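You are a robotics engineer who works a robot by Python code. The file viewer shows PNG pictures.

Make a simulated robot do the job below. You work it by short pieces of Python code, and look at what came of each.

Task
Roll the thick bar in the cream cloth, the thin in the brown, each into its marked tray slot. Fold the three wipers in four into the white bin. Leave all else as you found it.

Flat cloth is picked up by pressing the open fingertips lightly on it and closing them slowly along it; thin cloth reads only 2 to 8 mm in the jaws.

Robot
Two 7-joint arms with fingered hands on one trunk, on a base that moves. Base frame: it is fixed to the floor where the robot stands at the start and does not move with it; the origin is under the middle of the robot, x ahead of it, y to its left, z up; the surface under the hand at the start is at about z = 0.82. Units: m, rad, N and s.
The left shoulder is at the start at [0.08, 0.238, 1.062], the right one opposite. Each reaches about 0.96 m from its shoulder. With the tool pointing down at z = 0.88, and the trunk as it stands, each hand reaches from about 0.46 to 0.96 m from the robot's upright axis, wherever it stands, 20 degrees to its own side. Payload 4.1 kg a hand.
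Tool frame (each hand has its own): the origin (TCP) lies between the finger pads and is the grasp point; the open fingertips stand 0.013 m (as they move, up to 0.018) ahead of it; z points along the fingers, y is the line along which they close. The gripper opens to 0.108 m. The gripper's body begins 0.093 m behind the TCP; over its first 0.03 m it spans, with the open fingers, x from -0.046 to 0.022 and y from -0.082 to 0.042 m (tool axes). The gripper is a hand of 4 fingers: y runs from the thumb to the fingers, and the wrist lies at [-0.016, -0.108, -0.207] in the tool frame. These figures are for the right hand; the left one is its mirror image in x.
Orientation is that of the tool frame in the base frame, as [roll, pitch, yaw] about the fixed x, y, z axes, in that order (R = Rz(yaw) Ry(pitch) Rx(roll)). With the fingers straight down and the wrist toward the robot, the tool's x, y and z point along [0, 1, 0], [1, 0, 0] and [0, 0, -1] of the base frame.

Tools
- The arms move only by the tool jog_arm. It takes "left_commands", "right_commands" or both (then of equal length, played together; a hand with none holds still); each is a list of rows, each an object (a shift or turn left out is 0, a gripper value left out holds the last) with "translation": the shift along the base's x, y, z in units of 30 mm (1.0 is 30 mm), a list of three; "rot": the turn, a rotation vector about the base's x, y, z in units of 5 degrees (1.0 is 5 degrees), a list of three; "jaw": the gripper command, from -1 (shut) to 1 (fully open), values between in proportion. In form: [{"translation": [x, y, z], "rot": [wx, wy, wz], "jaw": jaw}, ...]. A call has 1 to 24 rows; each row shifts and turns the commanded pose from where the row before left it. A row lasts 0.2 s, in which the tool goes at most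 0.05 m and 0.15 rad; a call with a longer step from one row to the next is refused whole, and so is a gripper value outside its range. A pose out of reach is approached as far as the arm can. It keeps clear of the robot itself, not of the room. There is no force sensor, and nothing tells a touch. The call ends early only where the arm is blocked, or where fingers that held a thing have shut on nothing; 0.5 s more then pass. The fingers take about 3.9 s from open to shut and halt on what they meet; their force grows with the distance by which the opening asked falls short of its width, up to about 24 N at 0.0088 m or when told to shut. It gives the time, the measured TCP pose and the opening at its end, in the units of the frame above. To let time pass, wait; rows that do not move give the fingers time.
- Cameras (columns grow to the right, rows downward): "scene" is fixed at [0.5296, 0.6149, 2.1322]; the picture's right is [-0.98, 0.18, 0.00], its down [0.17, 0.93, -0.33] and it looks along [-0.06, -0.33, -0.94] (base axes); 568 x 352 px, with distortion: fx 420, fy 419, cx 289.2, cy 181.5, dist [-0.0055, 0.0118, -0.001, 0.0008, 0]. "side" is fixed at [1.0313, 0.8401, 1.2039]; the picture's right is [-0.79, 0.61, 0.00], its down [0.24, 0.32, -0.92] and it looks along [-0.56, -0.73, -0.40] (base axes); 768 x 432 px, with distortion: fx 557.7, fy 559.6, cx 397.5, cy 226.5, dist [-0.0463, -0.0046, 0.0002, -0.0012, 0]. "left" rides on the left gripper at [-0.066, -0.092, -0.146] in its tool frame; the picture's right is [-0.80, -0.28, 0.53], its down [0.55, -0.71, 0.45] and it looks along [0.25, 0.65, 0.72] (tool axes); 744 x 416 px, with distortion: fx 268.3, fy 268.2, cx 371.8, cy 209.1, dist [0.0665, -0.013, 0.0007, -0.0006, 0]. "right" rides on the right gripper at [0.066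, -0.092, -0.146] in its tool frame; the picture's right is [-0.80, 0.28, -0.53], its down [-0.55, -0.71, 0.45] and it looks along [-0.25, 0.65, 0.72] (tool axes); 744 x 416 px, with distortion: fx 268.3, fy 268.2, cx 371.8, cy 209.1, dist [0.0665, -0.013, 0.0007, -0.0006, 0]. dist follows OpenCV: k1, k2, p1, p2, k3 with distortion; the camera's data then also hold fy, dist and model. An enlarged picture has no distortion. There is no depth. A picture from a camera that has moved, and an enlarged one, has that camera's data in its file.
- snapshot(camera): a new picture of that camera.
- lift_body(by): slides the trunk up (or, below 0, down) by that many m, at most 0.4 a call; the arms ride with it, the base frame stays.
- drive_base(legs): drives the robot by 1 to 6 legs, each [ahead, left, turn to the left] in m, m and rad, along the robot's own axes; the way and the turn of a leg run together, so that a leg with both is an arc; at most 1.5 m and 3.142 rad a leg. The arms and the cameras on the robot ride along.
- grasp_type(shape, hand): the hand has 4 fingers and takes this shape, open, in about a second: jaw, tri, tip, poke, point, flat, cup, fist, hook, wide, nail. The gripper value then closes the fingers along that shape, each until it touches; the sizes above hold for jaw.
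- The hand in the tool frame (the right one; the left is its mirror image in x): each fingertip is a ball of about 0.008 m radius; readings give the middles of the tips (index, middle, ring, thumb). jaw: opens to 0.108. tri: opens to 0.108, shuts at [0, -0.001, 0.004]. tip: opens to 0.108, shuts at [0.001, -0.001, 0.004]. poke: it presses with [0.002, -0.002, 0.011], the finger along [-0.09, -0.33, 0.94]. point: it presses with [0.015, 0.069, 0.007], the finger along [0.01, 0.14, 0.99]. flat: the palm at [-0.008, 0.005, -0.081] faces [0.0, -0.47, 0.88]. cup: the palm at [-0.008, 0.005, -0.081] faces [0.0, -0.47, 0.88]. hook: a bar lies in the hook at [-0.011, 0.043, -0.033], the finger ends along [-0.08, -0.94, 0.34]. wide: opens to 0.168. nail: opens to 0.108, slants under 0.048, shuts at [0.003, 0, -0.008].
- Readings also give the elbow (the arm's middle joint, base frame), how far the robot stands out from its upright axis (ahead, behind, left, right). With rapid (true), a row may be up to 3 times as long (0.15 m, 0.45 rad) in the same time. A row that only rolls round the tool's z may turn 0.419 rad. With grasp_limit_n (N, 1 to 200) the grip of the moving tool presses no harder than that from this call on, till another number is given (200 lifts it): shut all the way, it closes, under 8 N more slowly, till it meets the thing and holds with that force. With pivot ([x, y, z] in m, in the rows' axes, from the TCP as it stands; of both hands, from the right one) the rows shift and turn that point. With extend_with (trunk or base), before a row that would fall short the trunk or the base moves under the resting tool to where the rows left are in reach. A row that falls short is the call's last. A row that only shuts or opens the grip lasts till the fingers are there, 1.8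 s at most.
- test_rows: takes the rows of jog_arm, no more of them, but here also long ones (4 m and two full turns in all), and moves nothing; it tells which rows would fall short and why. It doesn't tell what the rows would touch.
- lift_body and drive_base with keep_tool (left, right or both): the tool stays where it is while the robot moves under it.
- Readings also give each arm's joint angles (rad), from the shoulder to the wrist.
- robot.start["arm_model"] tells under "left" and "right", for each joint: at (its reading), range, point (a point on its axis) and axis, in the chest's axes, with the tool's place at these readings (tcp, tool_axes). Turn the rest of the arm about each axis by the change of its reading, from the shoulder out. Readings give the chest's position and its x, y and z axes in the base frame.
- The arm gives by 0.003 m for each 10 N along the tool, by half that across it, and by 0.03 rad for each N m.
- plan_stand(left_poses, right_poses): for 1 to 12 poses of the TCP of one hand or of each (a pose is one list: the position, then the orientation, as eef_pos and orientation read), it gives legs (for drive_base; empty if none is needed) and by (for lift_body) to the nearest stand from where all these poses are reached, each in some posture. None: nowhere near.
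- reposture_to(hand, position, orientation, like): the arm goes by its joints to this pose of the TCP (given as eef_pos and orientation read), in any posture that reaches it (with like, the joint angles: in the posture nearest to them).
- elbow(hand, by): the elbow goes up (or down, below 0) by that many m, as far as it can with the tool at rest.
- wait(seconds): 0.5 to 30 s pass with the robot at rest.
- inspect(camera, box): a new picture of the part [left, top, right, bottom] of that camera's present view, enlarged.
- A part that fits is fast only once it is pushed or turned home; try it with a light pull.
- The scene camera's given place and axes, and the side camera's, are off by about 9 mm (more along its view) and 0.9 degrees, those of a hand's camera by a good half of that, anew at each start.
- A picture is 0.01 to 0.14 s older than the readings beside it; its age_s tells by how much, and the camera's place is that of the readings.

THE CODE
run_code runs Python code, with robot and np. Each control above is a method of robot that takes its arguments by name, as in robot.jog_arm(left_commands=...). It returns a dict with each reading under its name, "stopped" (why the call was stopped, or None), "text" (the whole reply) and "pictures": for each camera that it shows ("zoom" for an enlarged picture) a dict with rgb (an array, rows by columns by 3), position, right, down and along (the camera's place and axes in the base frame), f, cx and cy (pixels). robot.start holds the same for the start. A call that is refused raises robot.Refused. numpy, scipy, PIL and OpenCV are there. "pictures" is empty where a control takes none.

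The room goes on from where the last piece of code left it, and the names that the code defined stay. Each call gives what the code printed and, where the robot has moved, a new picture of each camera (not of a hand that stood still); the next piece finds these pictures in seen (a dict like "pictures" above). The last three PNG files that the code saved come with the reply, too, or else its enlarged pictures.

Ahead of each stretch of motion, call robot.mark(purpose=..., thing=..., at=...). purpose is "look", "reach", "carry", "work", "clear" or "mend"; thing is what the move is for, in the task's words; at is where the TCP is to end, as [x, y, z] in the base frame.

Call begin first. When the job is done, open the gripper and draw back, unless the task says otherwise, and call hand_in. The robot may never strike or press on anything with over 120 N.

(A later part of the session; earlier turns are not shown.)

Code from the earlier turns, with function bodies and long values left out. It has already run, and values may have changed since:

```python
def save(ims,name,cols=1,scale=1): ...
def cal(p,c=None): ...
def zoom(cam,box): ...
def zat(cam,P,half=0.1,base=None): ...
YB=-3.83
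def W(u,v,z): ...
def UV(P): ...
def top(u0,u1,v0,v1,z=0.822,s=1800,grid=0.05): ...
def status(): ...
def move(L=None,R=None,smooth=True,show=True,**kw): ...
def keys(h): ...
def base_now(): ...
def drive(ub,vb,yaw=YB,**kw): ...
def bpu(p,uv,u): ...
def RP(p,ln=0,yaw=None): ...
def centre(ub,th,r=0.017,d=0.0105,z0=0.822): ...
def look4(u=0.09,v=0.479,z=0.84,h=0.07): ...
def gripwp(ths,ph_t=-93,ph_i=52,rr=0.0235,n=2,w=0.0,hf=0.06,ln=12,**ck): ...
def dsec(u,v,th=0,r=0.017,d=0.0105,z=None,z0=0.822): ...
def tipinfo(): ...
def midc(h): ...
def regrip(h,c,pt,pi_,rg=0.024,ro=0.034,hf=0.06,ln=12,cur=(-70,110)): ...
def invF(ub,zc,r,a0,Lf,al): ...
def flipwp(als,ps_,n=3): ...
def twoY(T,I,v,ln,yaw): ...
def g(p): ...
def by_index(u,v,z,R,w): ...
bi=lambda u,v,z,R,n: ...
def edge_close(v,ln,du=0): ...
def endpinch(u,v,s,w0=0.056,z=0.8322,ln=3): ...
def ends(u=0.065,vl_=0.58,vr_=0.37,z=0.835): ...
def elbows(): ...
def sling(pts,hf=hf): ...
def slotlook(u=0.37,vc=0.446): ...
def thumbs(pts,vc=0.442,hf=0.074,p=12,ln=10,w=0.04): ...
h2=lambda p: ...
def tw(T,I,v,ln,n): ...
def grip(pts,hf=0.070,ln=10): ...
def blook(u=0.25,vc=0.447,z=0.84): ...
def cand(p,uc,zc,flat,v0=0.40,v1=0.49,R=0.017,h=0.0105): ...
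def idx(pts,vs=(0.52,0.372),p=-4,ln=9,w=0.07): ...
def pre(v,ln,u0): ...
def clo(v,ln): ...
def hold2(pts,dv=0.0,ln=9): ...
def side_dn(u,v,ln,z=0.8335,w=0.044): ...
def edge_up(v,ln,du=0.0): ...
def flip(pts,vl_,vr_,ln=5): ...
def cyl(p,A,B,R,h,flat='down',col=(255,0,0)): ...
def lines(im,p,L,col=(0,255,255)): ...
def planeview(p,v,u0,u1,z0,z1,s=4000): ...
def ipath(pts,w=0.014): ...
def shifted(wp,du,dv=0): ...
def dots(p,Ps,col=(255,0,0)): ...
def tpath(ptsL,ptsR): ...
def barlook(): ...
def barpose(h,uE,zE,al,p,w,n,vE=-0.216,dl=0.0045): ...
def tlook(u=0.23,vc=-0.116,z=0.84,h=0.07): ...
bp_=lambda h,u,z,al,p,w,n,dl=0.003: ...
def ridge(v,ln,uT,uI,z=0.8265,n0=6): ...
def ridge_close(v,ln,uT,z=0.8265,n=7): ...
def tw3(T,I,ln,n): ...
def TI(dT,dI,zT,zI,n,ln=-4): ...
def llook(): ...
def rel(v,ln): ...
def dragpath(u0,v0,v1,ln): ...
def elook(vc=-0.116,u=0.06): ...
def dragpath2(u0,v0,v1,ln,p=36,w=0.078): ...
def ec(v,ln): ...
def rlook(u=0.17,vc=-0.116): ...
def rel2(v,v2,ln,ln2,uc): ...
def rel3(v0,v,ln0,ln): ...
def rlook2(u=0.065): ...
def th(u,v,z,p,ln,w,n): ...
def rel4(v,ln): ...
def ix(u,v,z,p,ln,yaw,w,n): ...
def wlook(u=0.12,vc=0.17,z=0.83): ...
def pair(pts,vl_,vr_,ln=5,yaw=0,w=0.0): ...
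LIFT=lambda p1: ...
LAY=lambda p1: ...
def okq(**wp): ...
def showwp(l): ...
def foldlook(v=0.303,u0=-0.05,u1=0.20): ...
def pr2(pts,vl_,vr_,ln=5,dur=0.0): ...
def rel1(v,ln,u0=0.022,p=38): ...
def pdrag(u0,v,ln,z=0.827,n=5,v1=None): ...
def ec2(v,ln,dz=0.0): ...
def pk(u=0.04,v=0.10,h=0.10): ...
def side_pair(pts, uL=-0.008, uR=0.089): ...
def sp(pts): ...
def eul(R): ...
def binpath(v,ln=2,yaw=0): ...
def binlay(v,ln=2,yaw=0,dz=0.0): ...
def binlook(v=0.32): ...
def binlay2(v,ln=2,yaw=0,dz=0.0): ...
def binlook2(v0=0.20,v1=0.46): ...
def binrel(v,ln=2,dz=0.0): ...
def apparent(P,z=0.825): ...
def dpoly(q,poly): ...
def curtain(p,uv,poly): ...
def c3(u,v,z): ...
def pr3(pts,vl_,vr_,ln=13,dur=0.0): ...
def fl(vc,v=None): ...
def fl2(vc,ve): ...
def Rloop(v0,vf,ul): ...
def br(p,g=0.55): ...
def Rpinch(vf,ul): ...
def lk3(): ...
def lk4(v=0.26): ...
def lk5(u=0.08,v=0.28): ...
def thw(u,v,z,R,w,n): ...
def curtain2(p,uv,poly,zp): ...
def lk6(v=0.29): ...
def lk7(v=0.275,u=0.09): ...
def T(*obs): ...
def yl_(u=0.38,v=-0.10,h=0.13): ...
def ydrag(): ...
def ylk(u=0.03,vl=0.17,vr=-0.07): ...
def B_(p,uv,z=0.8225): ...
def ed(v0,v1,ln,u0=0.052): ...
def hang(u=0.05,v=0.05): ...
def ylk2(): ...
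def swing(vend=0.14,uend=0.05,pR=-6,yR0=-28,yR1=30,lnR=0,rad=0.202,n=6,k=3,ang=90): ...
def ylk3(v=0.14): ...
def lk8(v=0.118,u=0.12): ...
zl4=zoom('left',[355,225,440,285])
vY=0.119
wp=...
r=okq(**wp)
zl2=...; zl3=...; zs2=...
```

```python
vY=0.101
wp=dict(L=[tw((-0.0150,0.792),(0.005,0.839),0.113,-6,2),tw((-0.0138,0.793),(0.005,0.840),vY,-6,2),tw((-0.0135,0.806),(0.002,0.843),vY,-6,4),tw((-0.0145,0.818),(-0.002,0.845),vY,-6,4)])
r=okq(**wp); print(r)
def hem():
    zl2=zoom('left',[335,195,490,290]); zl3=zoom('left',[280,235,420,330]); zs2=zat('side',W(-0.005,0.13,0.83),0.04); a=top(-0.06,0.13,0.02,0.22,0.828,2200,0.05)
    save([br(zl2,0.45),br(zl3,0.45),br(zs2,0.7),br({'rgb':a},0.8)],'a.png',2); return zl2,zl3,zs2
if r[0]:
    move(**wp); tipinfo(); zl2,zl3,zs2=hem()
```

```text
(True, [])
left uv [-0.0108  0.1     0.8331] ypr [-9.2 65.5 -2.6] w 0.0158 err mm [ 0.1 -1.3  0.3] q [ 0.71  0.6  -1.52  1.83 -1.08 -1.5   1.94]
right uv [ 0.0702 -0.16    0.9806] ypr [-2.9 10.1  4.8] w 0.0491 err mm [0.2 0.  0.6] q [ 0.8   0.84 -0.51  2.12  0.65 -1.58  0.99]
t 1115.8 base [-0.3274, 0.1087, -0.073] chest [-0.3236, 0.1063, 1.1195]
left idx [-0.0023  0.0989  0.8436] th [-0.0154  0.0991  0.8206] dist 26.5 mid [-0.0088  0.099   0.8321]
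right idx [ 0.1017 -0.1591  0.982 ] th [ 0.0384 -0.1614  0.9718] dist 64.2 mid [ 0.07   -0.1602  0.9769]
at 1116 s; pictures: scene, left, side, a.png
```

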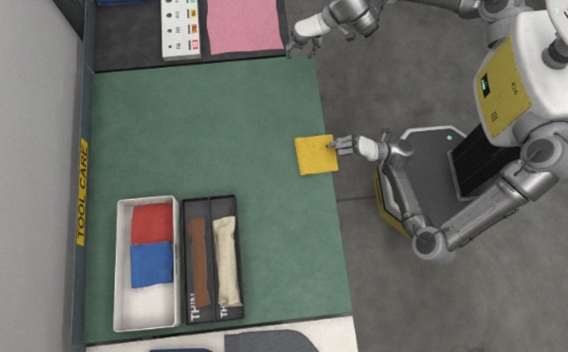

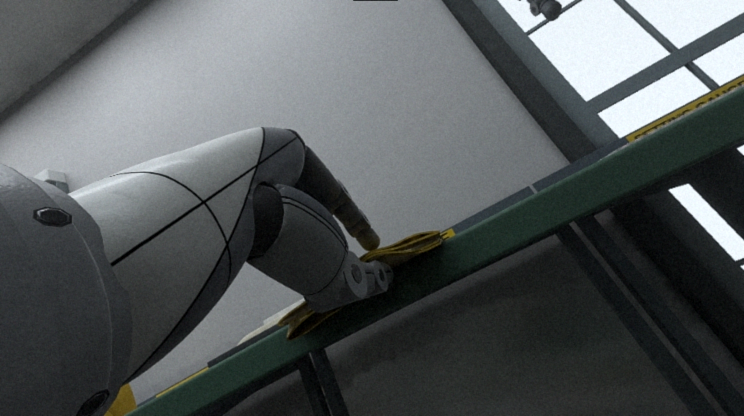

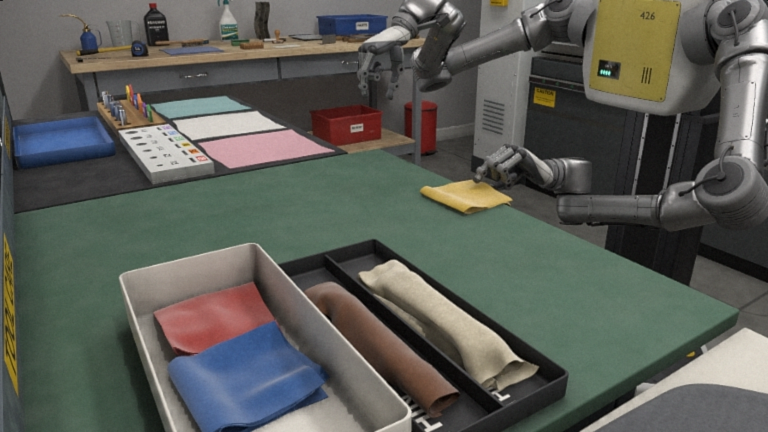

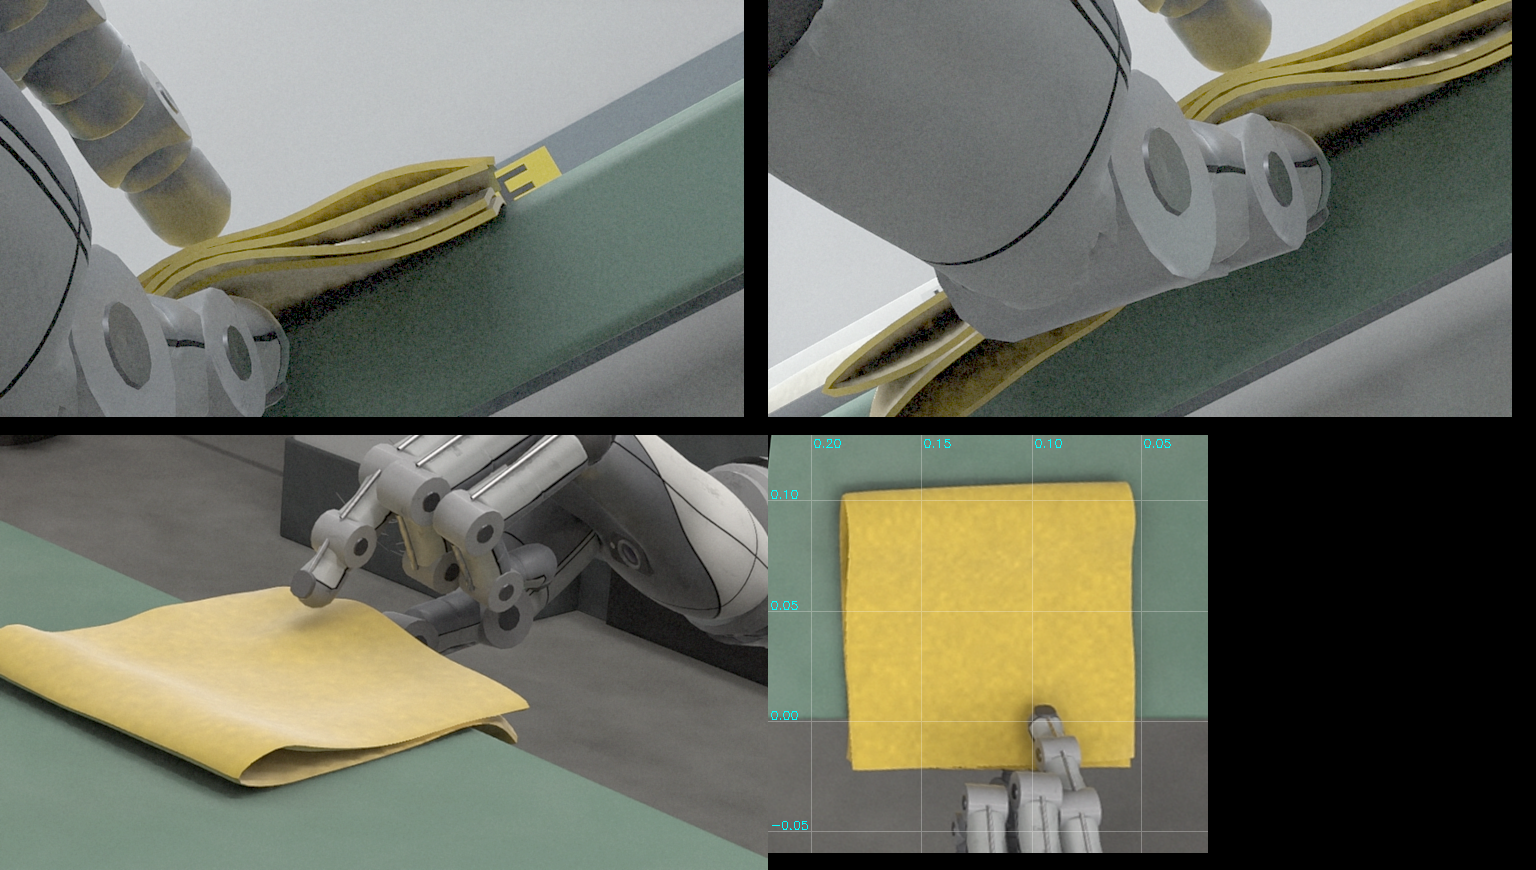

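```python
wp=dict(L=[th(-0.0145,vY,0.8205,62,-6,0.004,3),th(-0.0140,vY,0.8225,60,-6,0.0,2),(None,None,0.0,3)])
r=okq(**wp); print(r)
if r[0]:
    move(**wp); tipinfo(); zl2,zl3,zs2=hem()
```

```text
(True, [])
left uv [-0.0118  0.0996  0.832 ] ypr [-9.  60.5 -3.4] w 0.0062 err mm [ 0.3 -1.7  0.4] q [ 0.71  0.6  -1.49  1.89 -0.99 -1.48  1.89]
right uv [ 0.0702 -0.16    0.9805] ypr [-2.9 10.1  4.8] w 0.0491 err mm [0.2 0.  0.5] q [ 0.8   0.84 -0.51  2.12  0.65 -1.58  0.99]
t 1118.0 base [-0.3274, 0.1087, -0.073] chest [-0.3236, 0.1063, 1.1195]
left idx [-0.004   0.0972  0.8368] th [-0.0142  0.0987  0.8229] dist 17.3 mid [-0.0091  0.098   0.8298]
right idx [ 0.1017 -0.1591  0.9819] th [ 0.0384 -0.1614  0.9717] dist 64.2 mid [ 0.07   -0.1602  0.9768]
at 1118 s; pictures: scene, left, side, a.png
```

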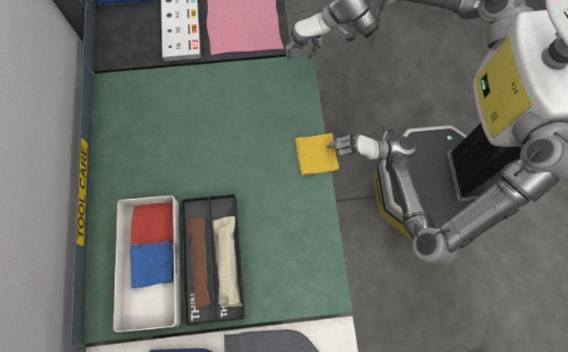

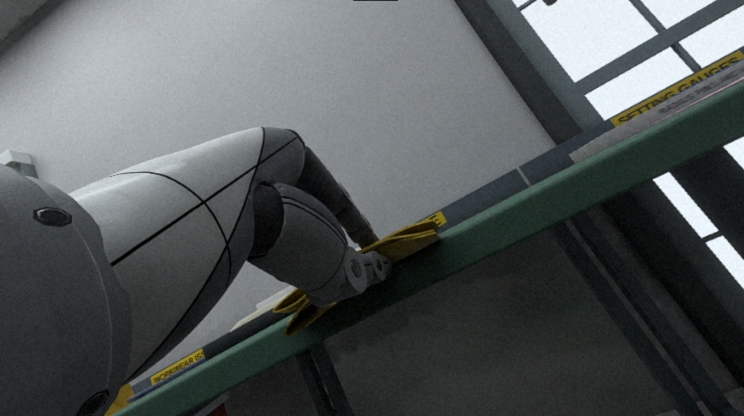

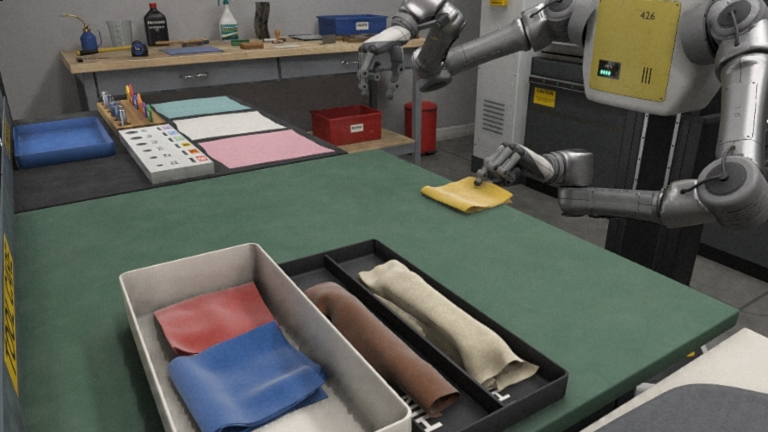

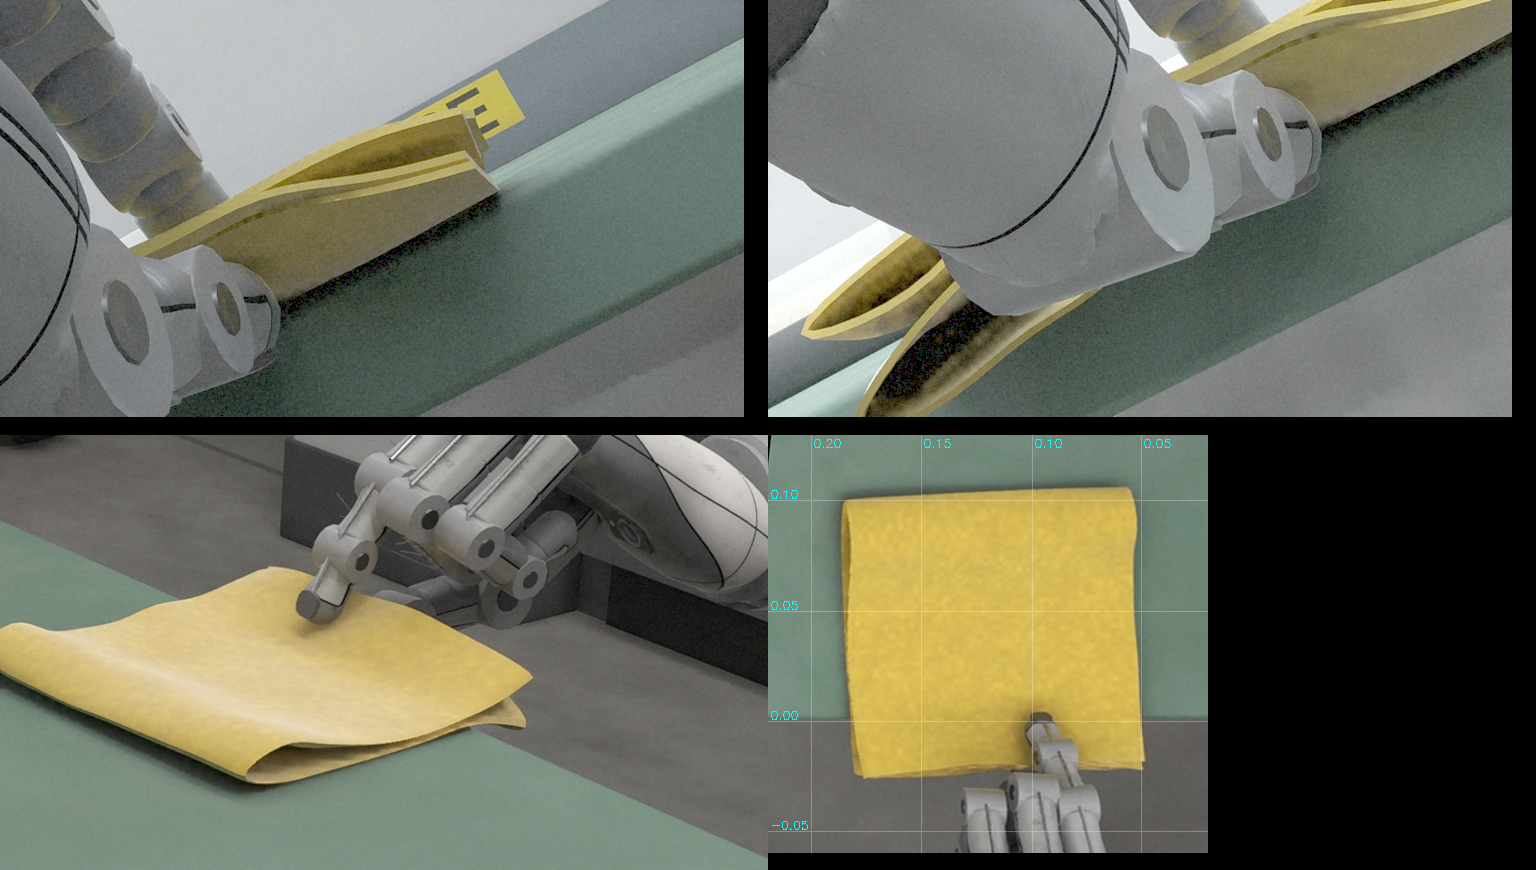

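```python
wp=dict(L=[(W(-0.007,0.101,0.864),RP(53,-6),0.0,2),(W(0.032,0.110,0.918),RP(43,-5),0.0,3),(W(0.085,0.170,0.982),RP(34,-3),0.0,3),(W(0.23,0.375,1.035),RP(28,0),0.0,7)])
r=okq(**wp); print(r)
if r[0]:
    robot.mark(purpose='carry',thing='yellow wiper',at=W(0.548,0.512,0.862).tolist())
    move(**wp); tipinfo(); elbows()
    z1=zat('side',W(0.23,0.39,0.98),0.10); zl=zoom('left',[200,130,600,416]); z2=zat('scene',W(0.23,0.39,0.98),0.12); save([br(z1,0.7),br(zl,0.7),z2],'a.png',2)
    vb_=0.512
    wpb=dict(L=[(W(0.60,vb_,1.03),RP(32,2,YB-8),0.0,6),(W(0.615,vb_,0.946),RP(38,2,YB-8),0.0,5)]+binlay2(vb_)[1:])
    bu=UV(base_now()[0])
    for ub,vb in[(-0.32,0.20),(-0.32,0.16)]:
        print(ub,vb,okq(**shifted(wpb,bu[0]-ub,bu[1]-vb)))
```

```text
(True, [])
left uv [0.2306 0.3728 1.0352] ypr [-3.6 28.4 -0.3] w 0.0055 err mm [ 0.5 -2.2  0.2] q [ 1.12  1.09 -0.99  1.68  0.52 -0.92  1.14]
right uv [ 0.0704 -0.1593  0.9807] ypr [-2.9 10.1  4.8] w 0.0491 err mm [0.4 0.7 0.7] q [ 0.8   0.84 -0.51  2.12  0.65 -1.58  0.99]
t 1122.2 base [-0.3274, 0.1087, -0.073] chest [-0.3227, 0.107, 1.1188]
left idx [0.2398 0.3708 1.0367] th [0.2238 0.3722 1.0287] dist 17.9 mid [0.2318 0.3715 1.0327]
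right idx [ 0.1018 -0.1584  0.9821] th [ 0.0385 -0.1607  0.9719] dist 64.2 mid [ 0.0702 -0.1596  0.977 ]
left elbow [-0.245   0.5759  1.1   ]
right elbow [-0.2591 -0.4112  0.976 ]
-0.32 0.2 (True, [])
-0.32 0.16 (True, [])
at 1123 s; pictures: scene, left, side, a.png
```

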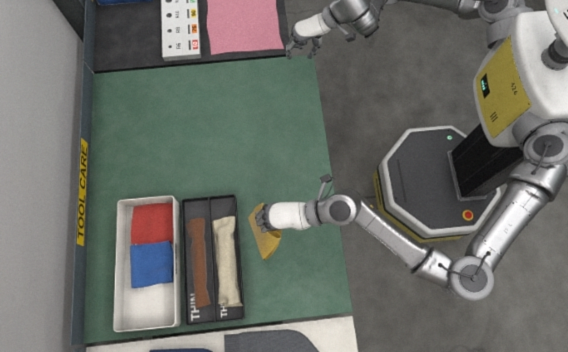

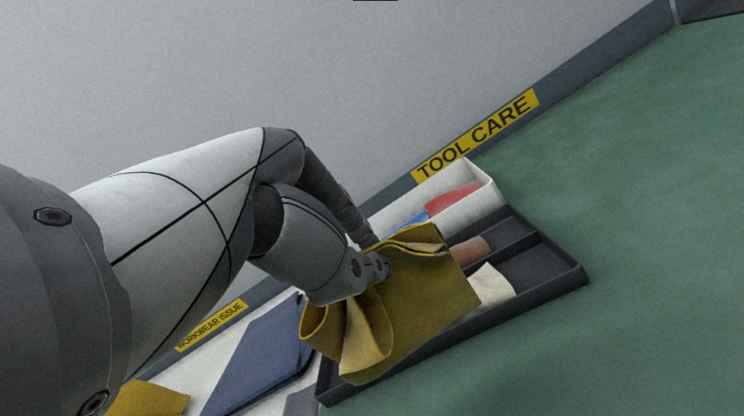

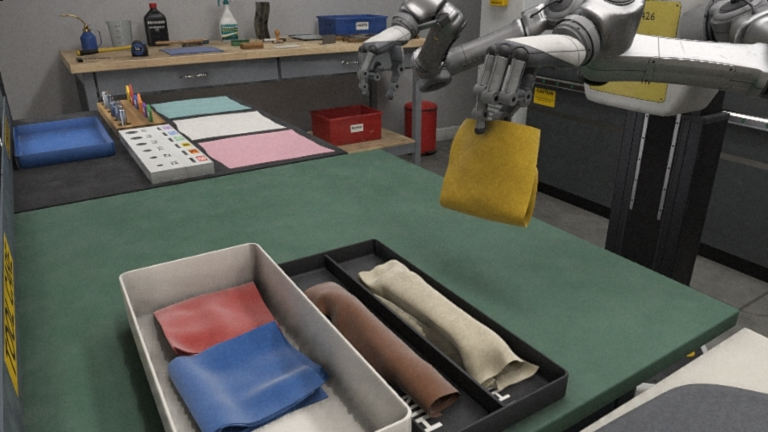

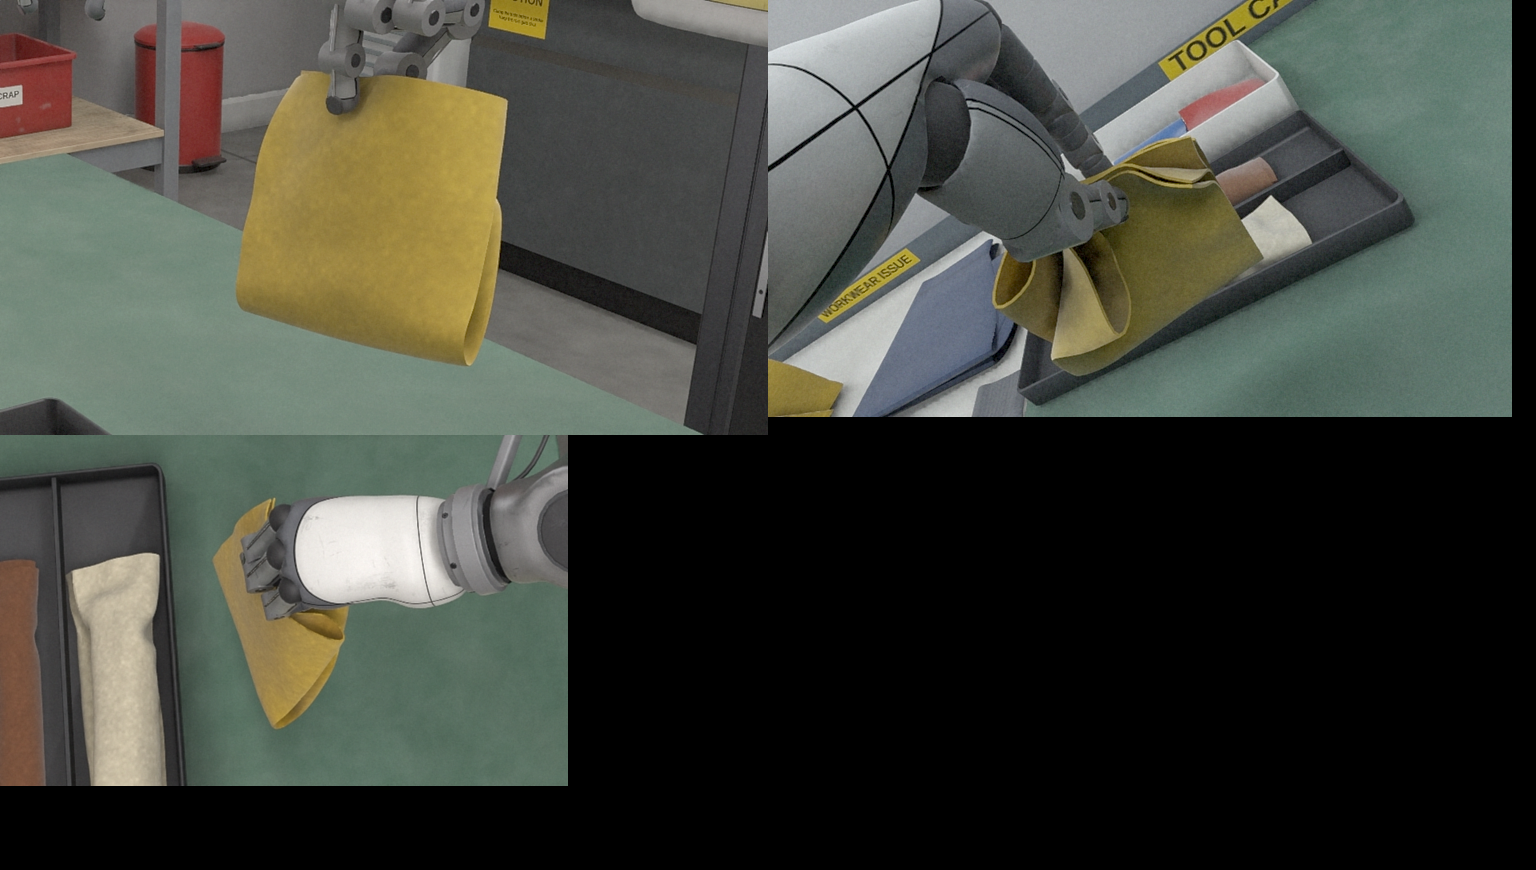

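```python
print('right',T((z1,(240,308)),(z2,(214,123)),(zl,(494,260))))
print('left',T((z1,(468,366)),(z2,(277,293)),(zl,(300,374))))
print('lower loop tip',T((z1,(498,200)),(zl,(355,335))), T((z2,(345,205)),(zl,(355,335))))
print('upper loop tip',T((z1,(507,100)),(zl,(232,305))))
```

```text
right (array([0.2707, 0.3357, 0.9216]), array([0.0042, 0.0072, 0.0068]))
left (array([0.2409, 0.4666, 0.9363]), array([0.0024, 0.004 , 0.0061]))
lower loop tip (array([0.1876, 0.4044, 0.9883]), array([0.0136, 0.0136])) (array([0.1975, 0.4074, 0.9795]), array([0.0102, 0.0102]))
upper loop tip (array([0.1905, 0.4216, 1.038 ]), array([0.0019, 0.0019]))
at 1123 s; pictures: none, as the robot has not moved
```

```python
drive(-0.322,0.195); status(); elbows()
wp=dict(L=[(W(0.575,0.520,1.018),RP(31,-6,YB-6),0.0,3),(W(0.596,0.522,0.985),RP(33,-9,YB-8),0.0,2),(W(0.606,0.522,0.958),RP(35,-9,YB-8),0.0,3)])
r=okq(**wp); print(r)
def bl(v=0.52):
    z1=zat('side',W(0.585,v,0.87),0.12); z2=zat('scene',W(0.585,v,0.86),0.12); zl=zoom('left',[200,130,600,416]); zr=zoom('right',[0,0,300,170])
    save([br(z1,0.85),z2,br(zl,0.7),br(zr,0.8)],'a.png',2); return z1,z2,zl
if r[0]:
    move(**wp); elbows(); z1,z2,zl=bl()
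```

```text
base uv [-0.3225  0.1889  0.    ] -4.125296124941927
left uv [0.5134 0.499  1.0354] ypr [-3.4 28.  -0.3] w 0.0055 err mm [0. 0. 0.] q [ 1.12  1.09 -0.99  1.68  0.53 -0.92  1.13]
right uv [ 0.355 -0.034  0.981] ypr [-2.6 10.1  4.8] w 0.0493 err mm [0. 0. 0.] q [ 0.8   0.84 -0.51  2.12  0.65 -1.58  0.99]
t 1126.3 base [-0.0392, 0.21, -0.072] chest [-0.0313, 0.2105, 1.1188]
left elbow [0.0384 0.6991 1.101 ]
right elbow [ 0.0262 -0.2869  0.976 ]
(True, [])
left uv [0.6069 0.5218 0.9585] ypr [-17.2  35.3  -7.4] w 0.0024 err mm [ 0.9 -0.3  0.5] q [ 1.09  0.92 -1.03  1.16  0.84 -0.28  0.71]
right uv [ 0.3553 -0.0339  0.9808] ypr [-2.6 10.1  4.8] w 0.0493 err mm [0. 0. 0.] q [ 0.8   0.84 -0.51  2.12  0.65 -1.58  0.99]
t 1129.9 base [-0.0393, 0.2099, -0.072] chest [-0.0308, 0.2105, 1.1188]
left elbow [0.0693 0.6561 1.059 ]
right elbow [ 0.0262 -0.2869  0.976 ]
at 1131 s; pictures: scene, right, left, side, a.png
```

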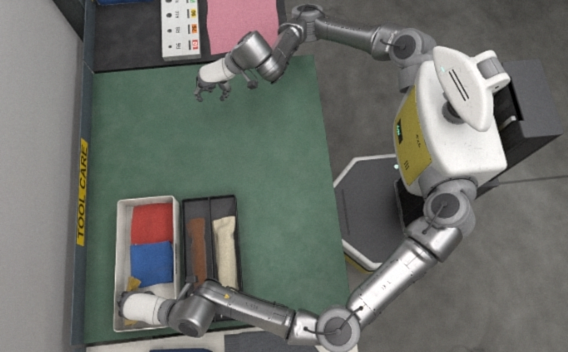

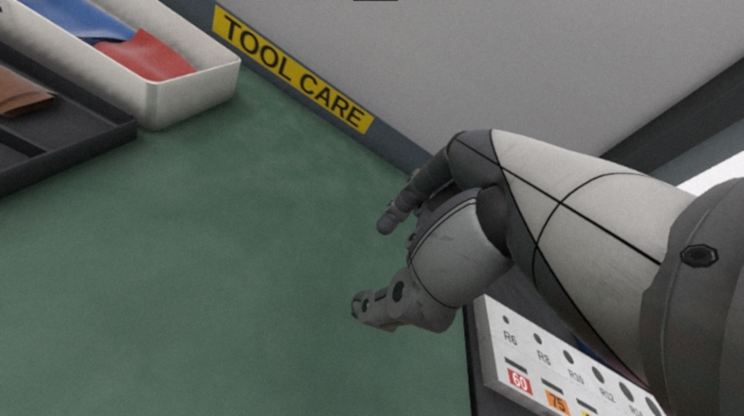

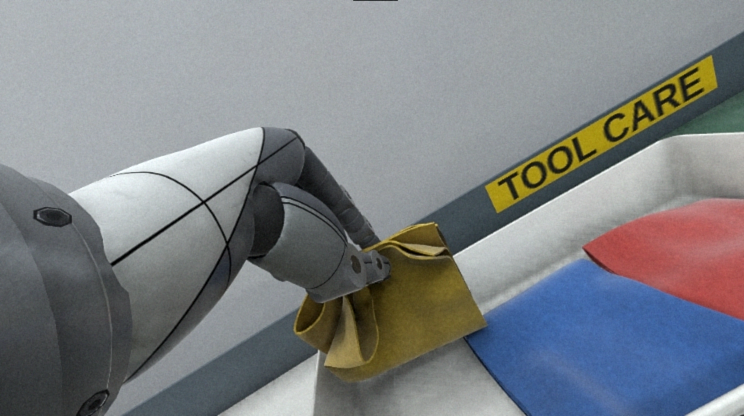

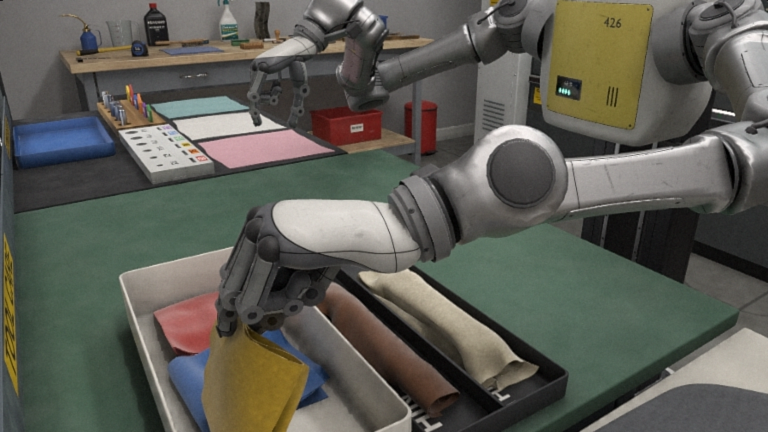

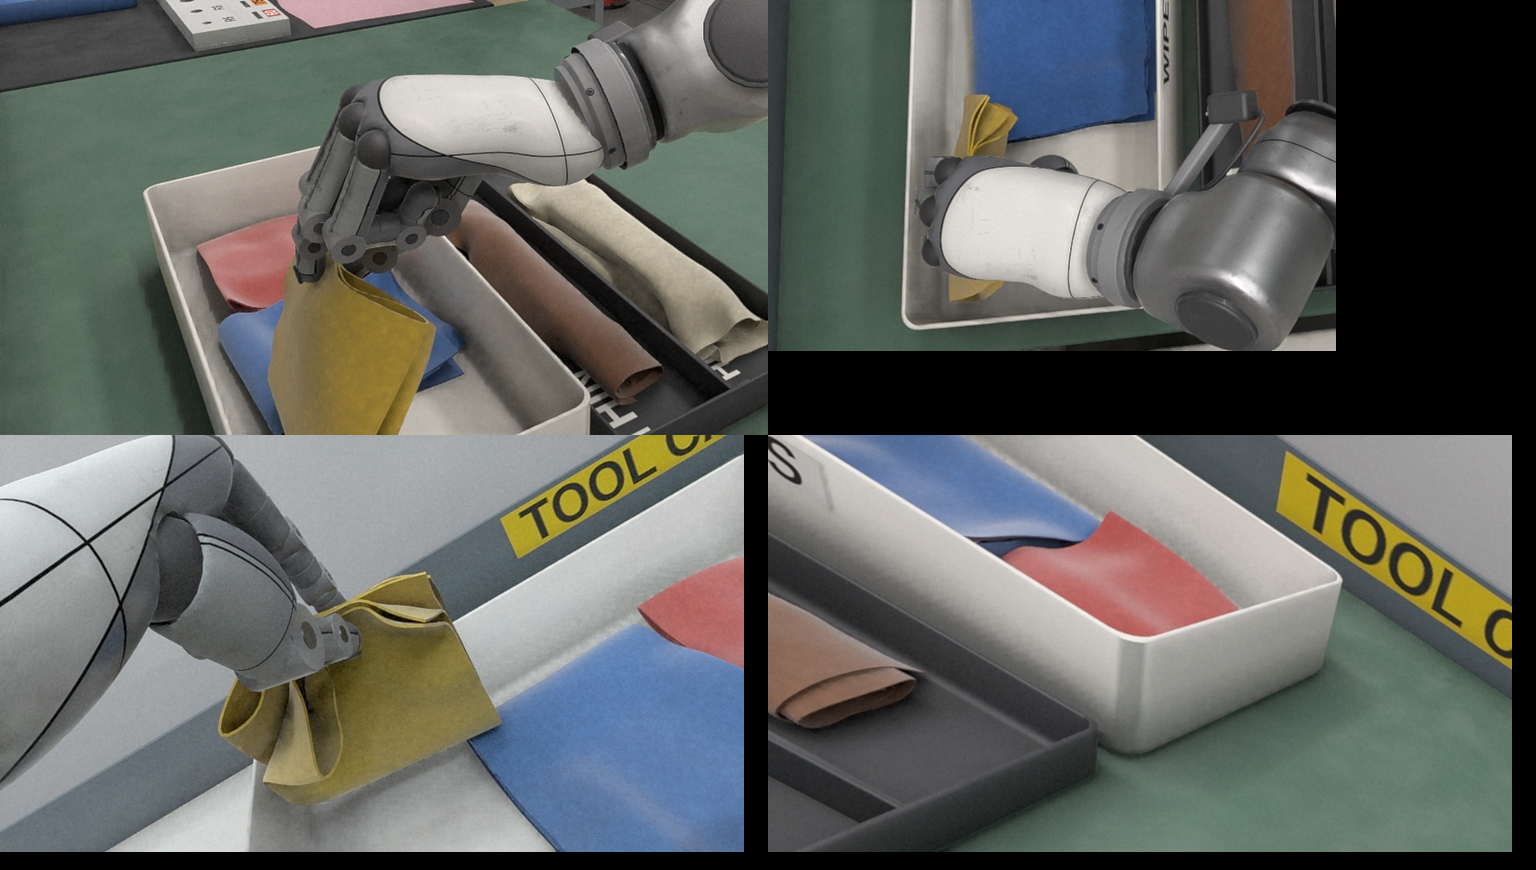

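```python
print('left',T((z2,(183,299)),(zl,(285,368))),T((z2,(200,300)),(zl,(300,370))))
for u in(0.635,0.645,0.655): print('right',bpu(zl,(500,289),u).round(3),'left',bpu(zl,(290,368),u).round(3))
for px in[(150,325),(260,318)]: print('rim',B_(z2,px,0.889))
for px in[(243,287),(300,297)]: print('floor',B_(z2,px,0.824))
print('blue left edge',B_(z2,(260,137),0.835),B_(z2,(385,120),0.83))
zz=zat('scene',W(0.60,0.56,0.85),0.07); save([br(zz,1.3)],'a.png',1,2)
```

```text
left (array([0.6466, 0.5988, 0.863 ]), array([0.0079, 0.0079])) (array([0.6413, 0.5959, 0.8566]), array([0.0021, 0.0021]))
right [0.635 0.469 0.838] left [0.635 0.599 0.865]
right [0.645 0.467 0.828] left [0.645 0.604 0.857]
right [0.655 0.465 0.818] left [0.655 0.609 0.849]
rim [0.6637 0.6071 0.889 ]
rim [0.5927 0.6107 0.889 ]
floor [0.6244 0.5881 0.824 ]
floor [0.5854 0.599  0.824 ]
blue left edge [0.6091 0.489  0.835 ] [0.5229 0.4863 0.83  ]
at 1131 s; pictures: a.png
```

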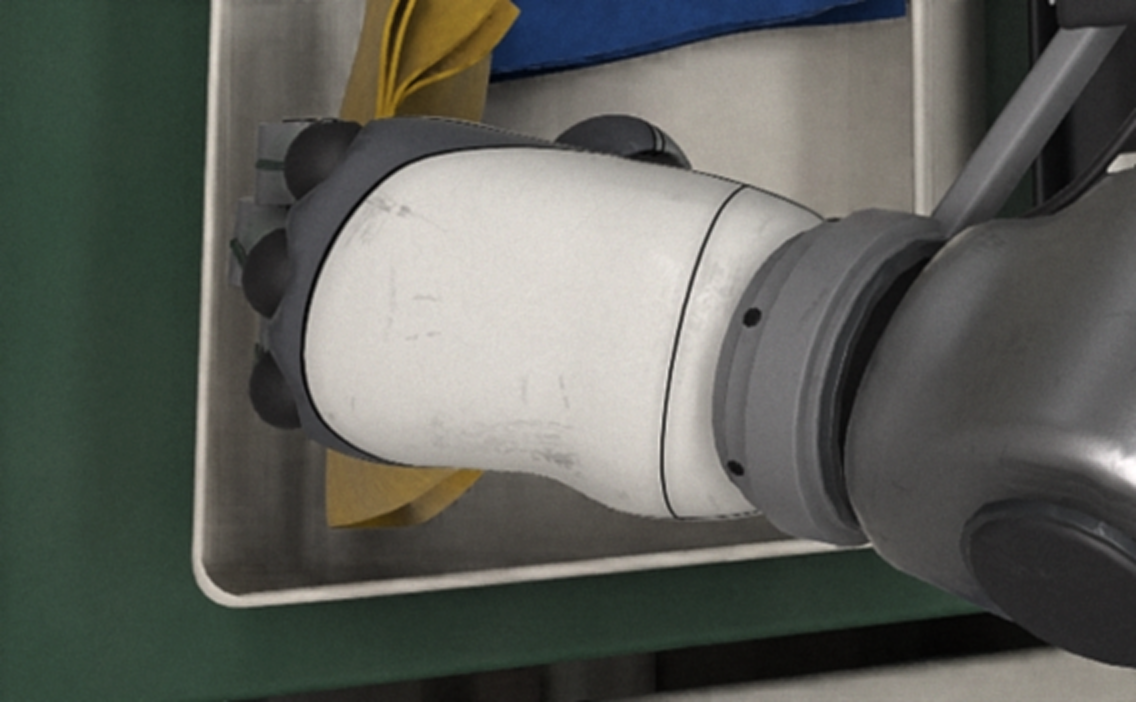

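```python
wp=dict(L=[(W(0.608,0.518,0.966),RP(35,-15,YB-5),0.0,3),(W(0.607,0.517,0.943),RP(35,-15,YB-5),0.0,3),(W(0.588,0.511,0.920),RP(29,-10,YB-6),0.0,2),(W(0.563,0.505,0.896),RP(21,-4,YB-6),0.0,3)])
r=okq(**wp); print(r)
if r[0]:
    move(**wp); elbows(); z1,z2,zl=bl()
```

```text
(True, [])
left uv [0.5627 0.5054 0.8965] ypr [-11.   21.2  -3.9] w 0.0009 err mm [-0.3  0.4  0.5] q [ 1.06  0.93 -1.07  1.32  0.74 -0.59  0.86]
right uv [ 0.3553 -0.034   0.9807] ypr [-2.6 10.1  4.8] w 0.0493 err mm [0. 0. 0.] q [ 0.8   0.84 -0.51  2.12  0.65 -1.58  0.99]
t 1133.4 base [-0.0393, 0.2099, -0.072] chest [-0.0309, 0.2105, 1.1191]
left elbow [0.0619 0.6616 1.051 ]
right elbow [ 0.0262 -0.2869  0.976 ]
at 1134 s; pictures: scene, left, side, a.png
```

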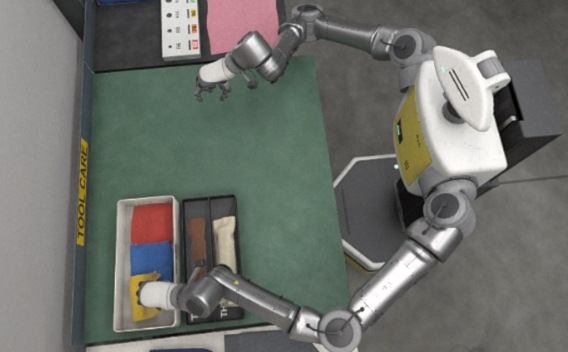

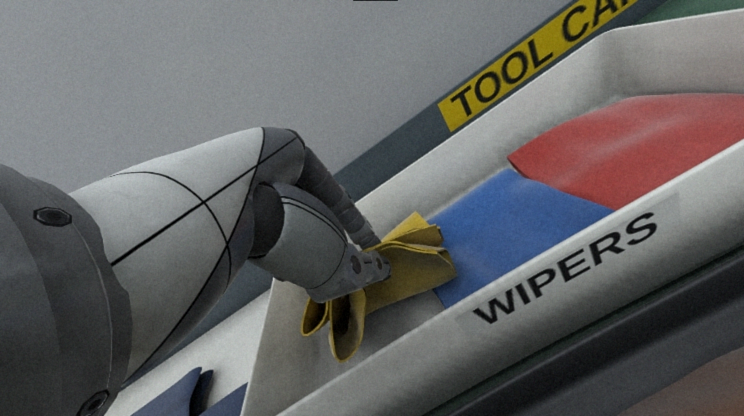

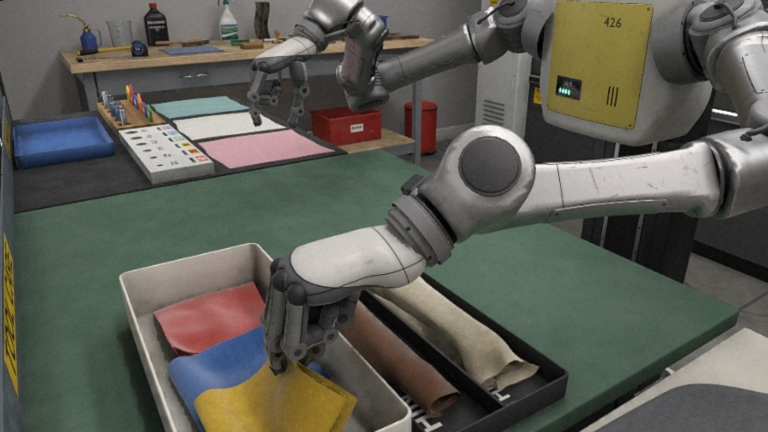

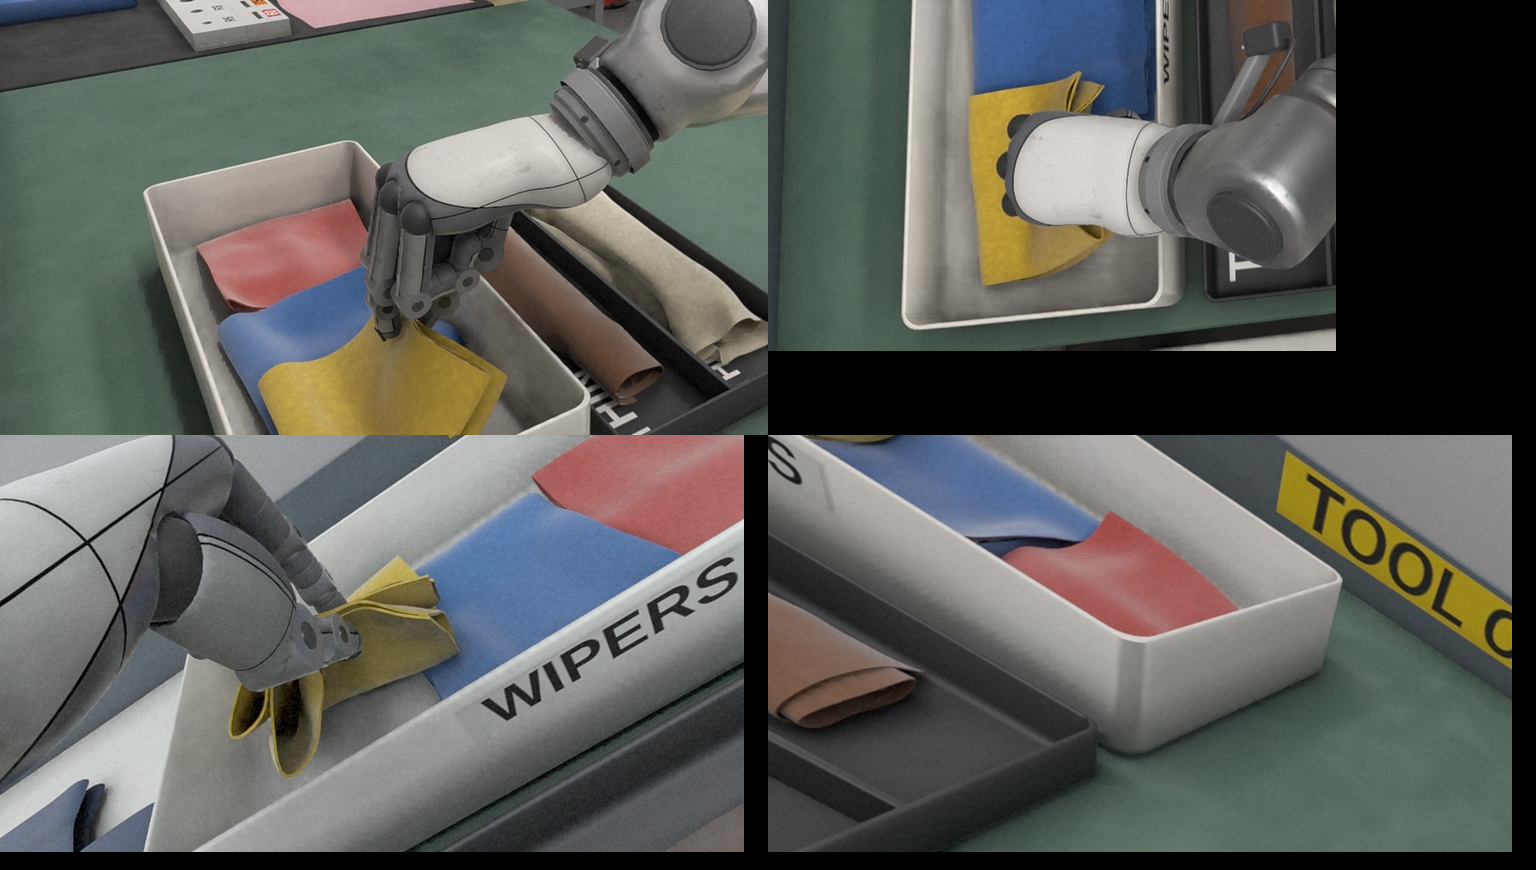

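```python
print('lower loop',T((z1,(506,376)),(zl,(290,340))),T((z2,(342,238)),(zl,(290,340))))
print('upper loop',T((z1,(492,372)),(zl,(235,303))))
wp=dict(L=[(W(0.549,0.514,0.876),RP(16,2,YB-5),0.0,2),(W(0.543,0.511,0.864),RP(13,4,YB-3),0.0,1),(W(0.544,0.501,0.857),RP(11,4,YB-2),0.0,2)])
r=okq(**wp); print(r)
if r[0]:
    move(**wp); z1,z2,zl=bl()
```

```text
lower loop (array([0.5267, 0.5508, 0.8718]), array([0.0002, 0.0002])) (array([0.5484, 0.5653, 0.8481]), array([0.0016, 0.0016]))
upper loop (array([0.5422, 0.5643, 0.8916]), array([0.0001, 0.0001]))
(True, [])
left uv [0.5444 0.5015 0.8573] ypr [-5.  11.2  3.8] w 0.0007 err mm [0.4 0.5 0.3] q [ 1.1   0.87 -1.14  1.32  0.71 -0.84  0.89]
right uv [ 0.3553 -0.0342  0.9807] ypr [-2.6 10.1  4.8] w 0.0493 err mm [0. 0. 0.] q [ 0.8   0.84 -0.51  2.12  0.65 -1.58  0.99]
t 1136.0 base [-0.0393, 0.2099, -0.072] chest [-0.0309, 0.2103, 1.1191]
at 1136 s; pictures: scene, left, side, a.png
```

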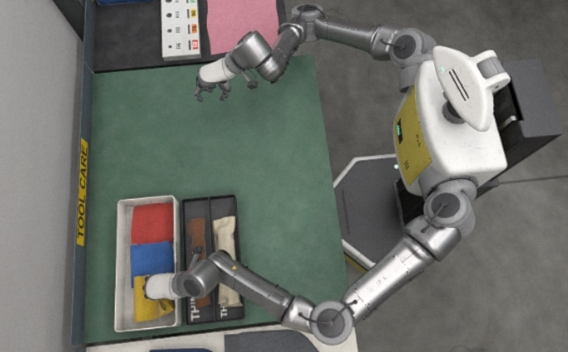

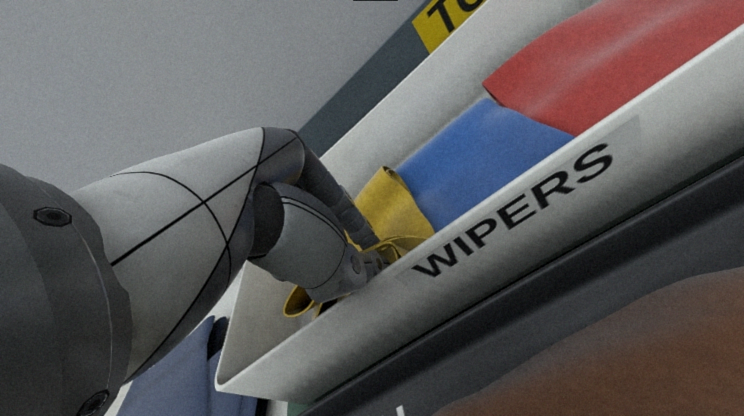

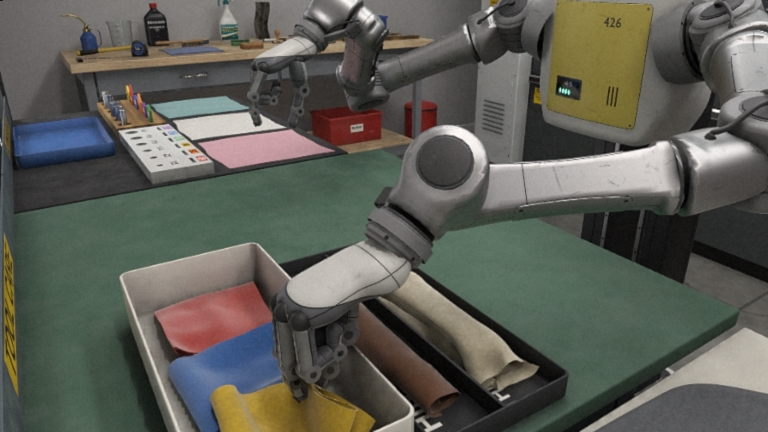

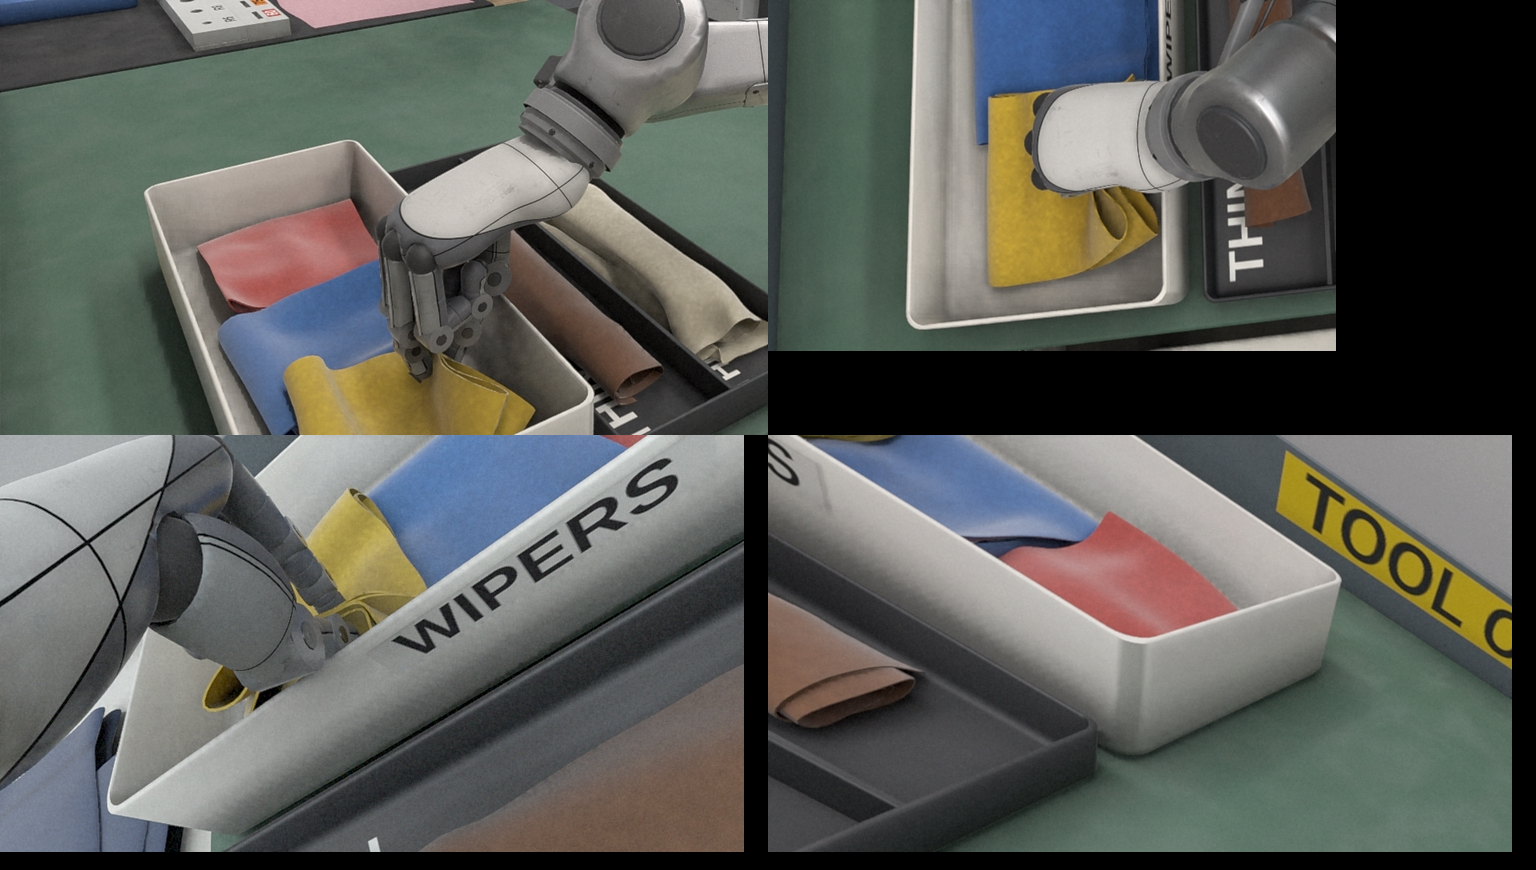

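```python
vb_=0.503
wp=dict(L=[(W(0.555,vb_,0.860),RP(8,3,YB-2),0.016,5),(W(0.556,vb_,0.892),RP(7,2),0.020,3),(W(0.553,vb_,0.925),RP(6,2),0.020,2)])
r=okq(**wp); print(r)
if r[0]:
    robot.mark(purpose='clear',thing='yellow wiper',at=wp['L'][-1][0].tolist())
    move(**wp); z1,z2,zl=bl()
```

```text
(True, [])
left uv [0.5526 0.504  0.9253] ypr [-3.5  6.   2.1] w 0.0194 err mm [-0.4  1.1  0.3] q [ 1.25  0.88 -1.13  1.25  0.96 -0.98  0.76]
right uv [ 0.3551 -0.0344  0.9808] ypr [-2.6 10.1  4.8] w 0.0493 err mm [0. 0. 0.] q [ 0.81  0.84 -0.51  2.12  0.65 -1.59  0.99]
t 1138.7 base [-0.0393, 0.2099, -0.072] chest [-0.0309, 0.2102, 1.1182]
at 1139 s; pictures: scene, left, side, a.png
```

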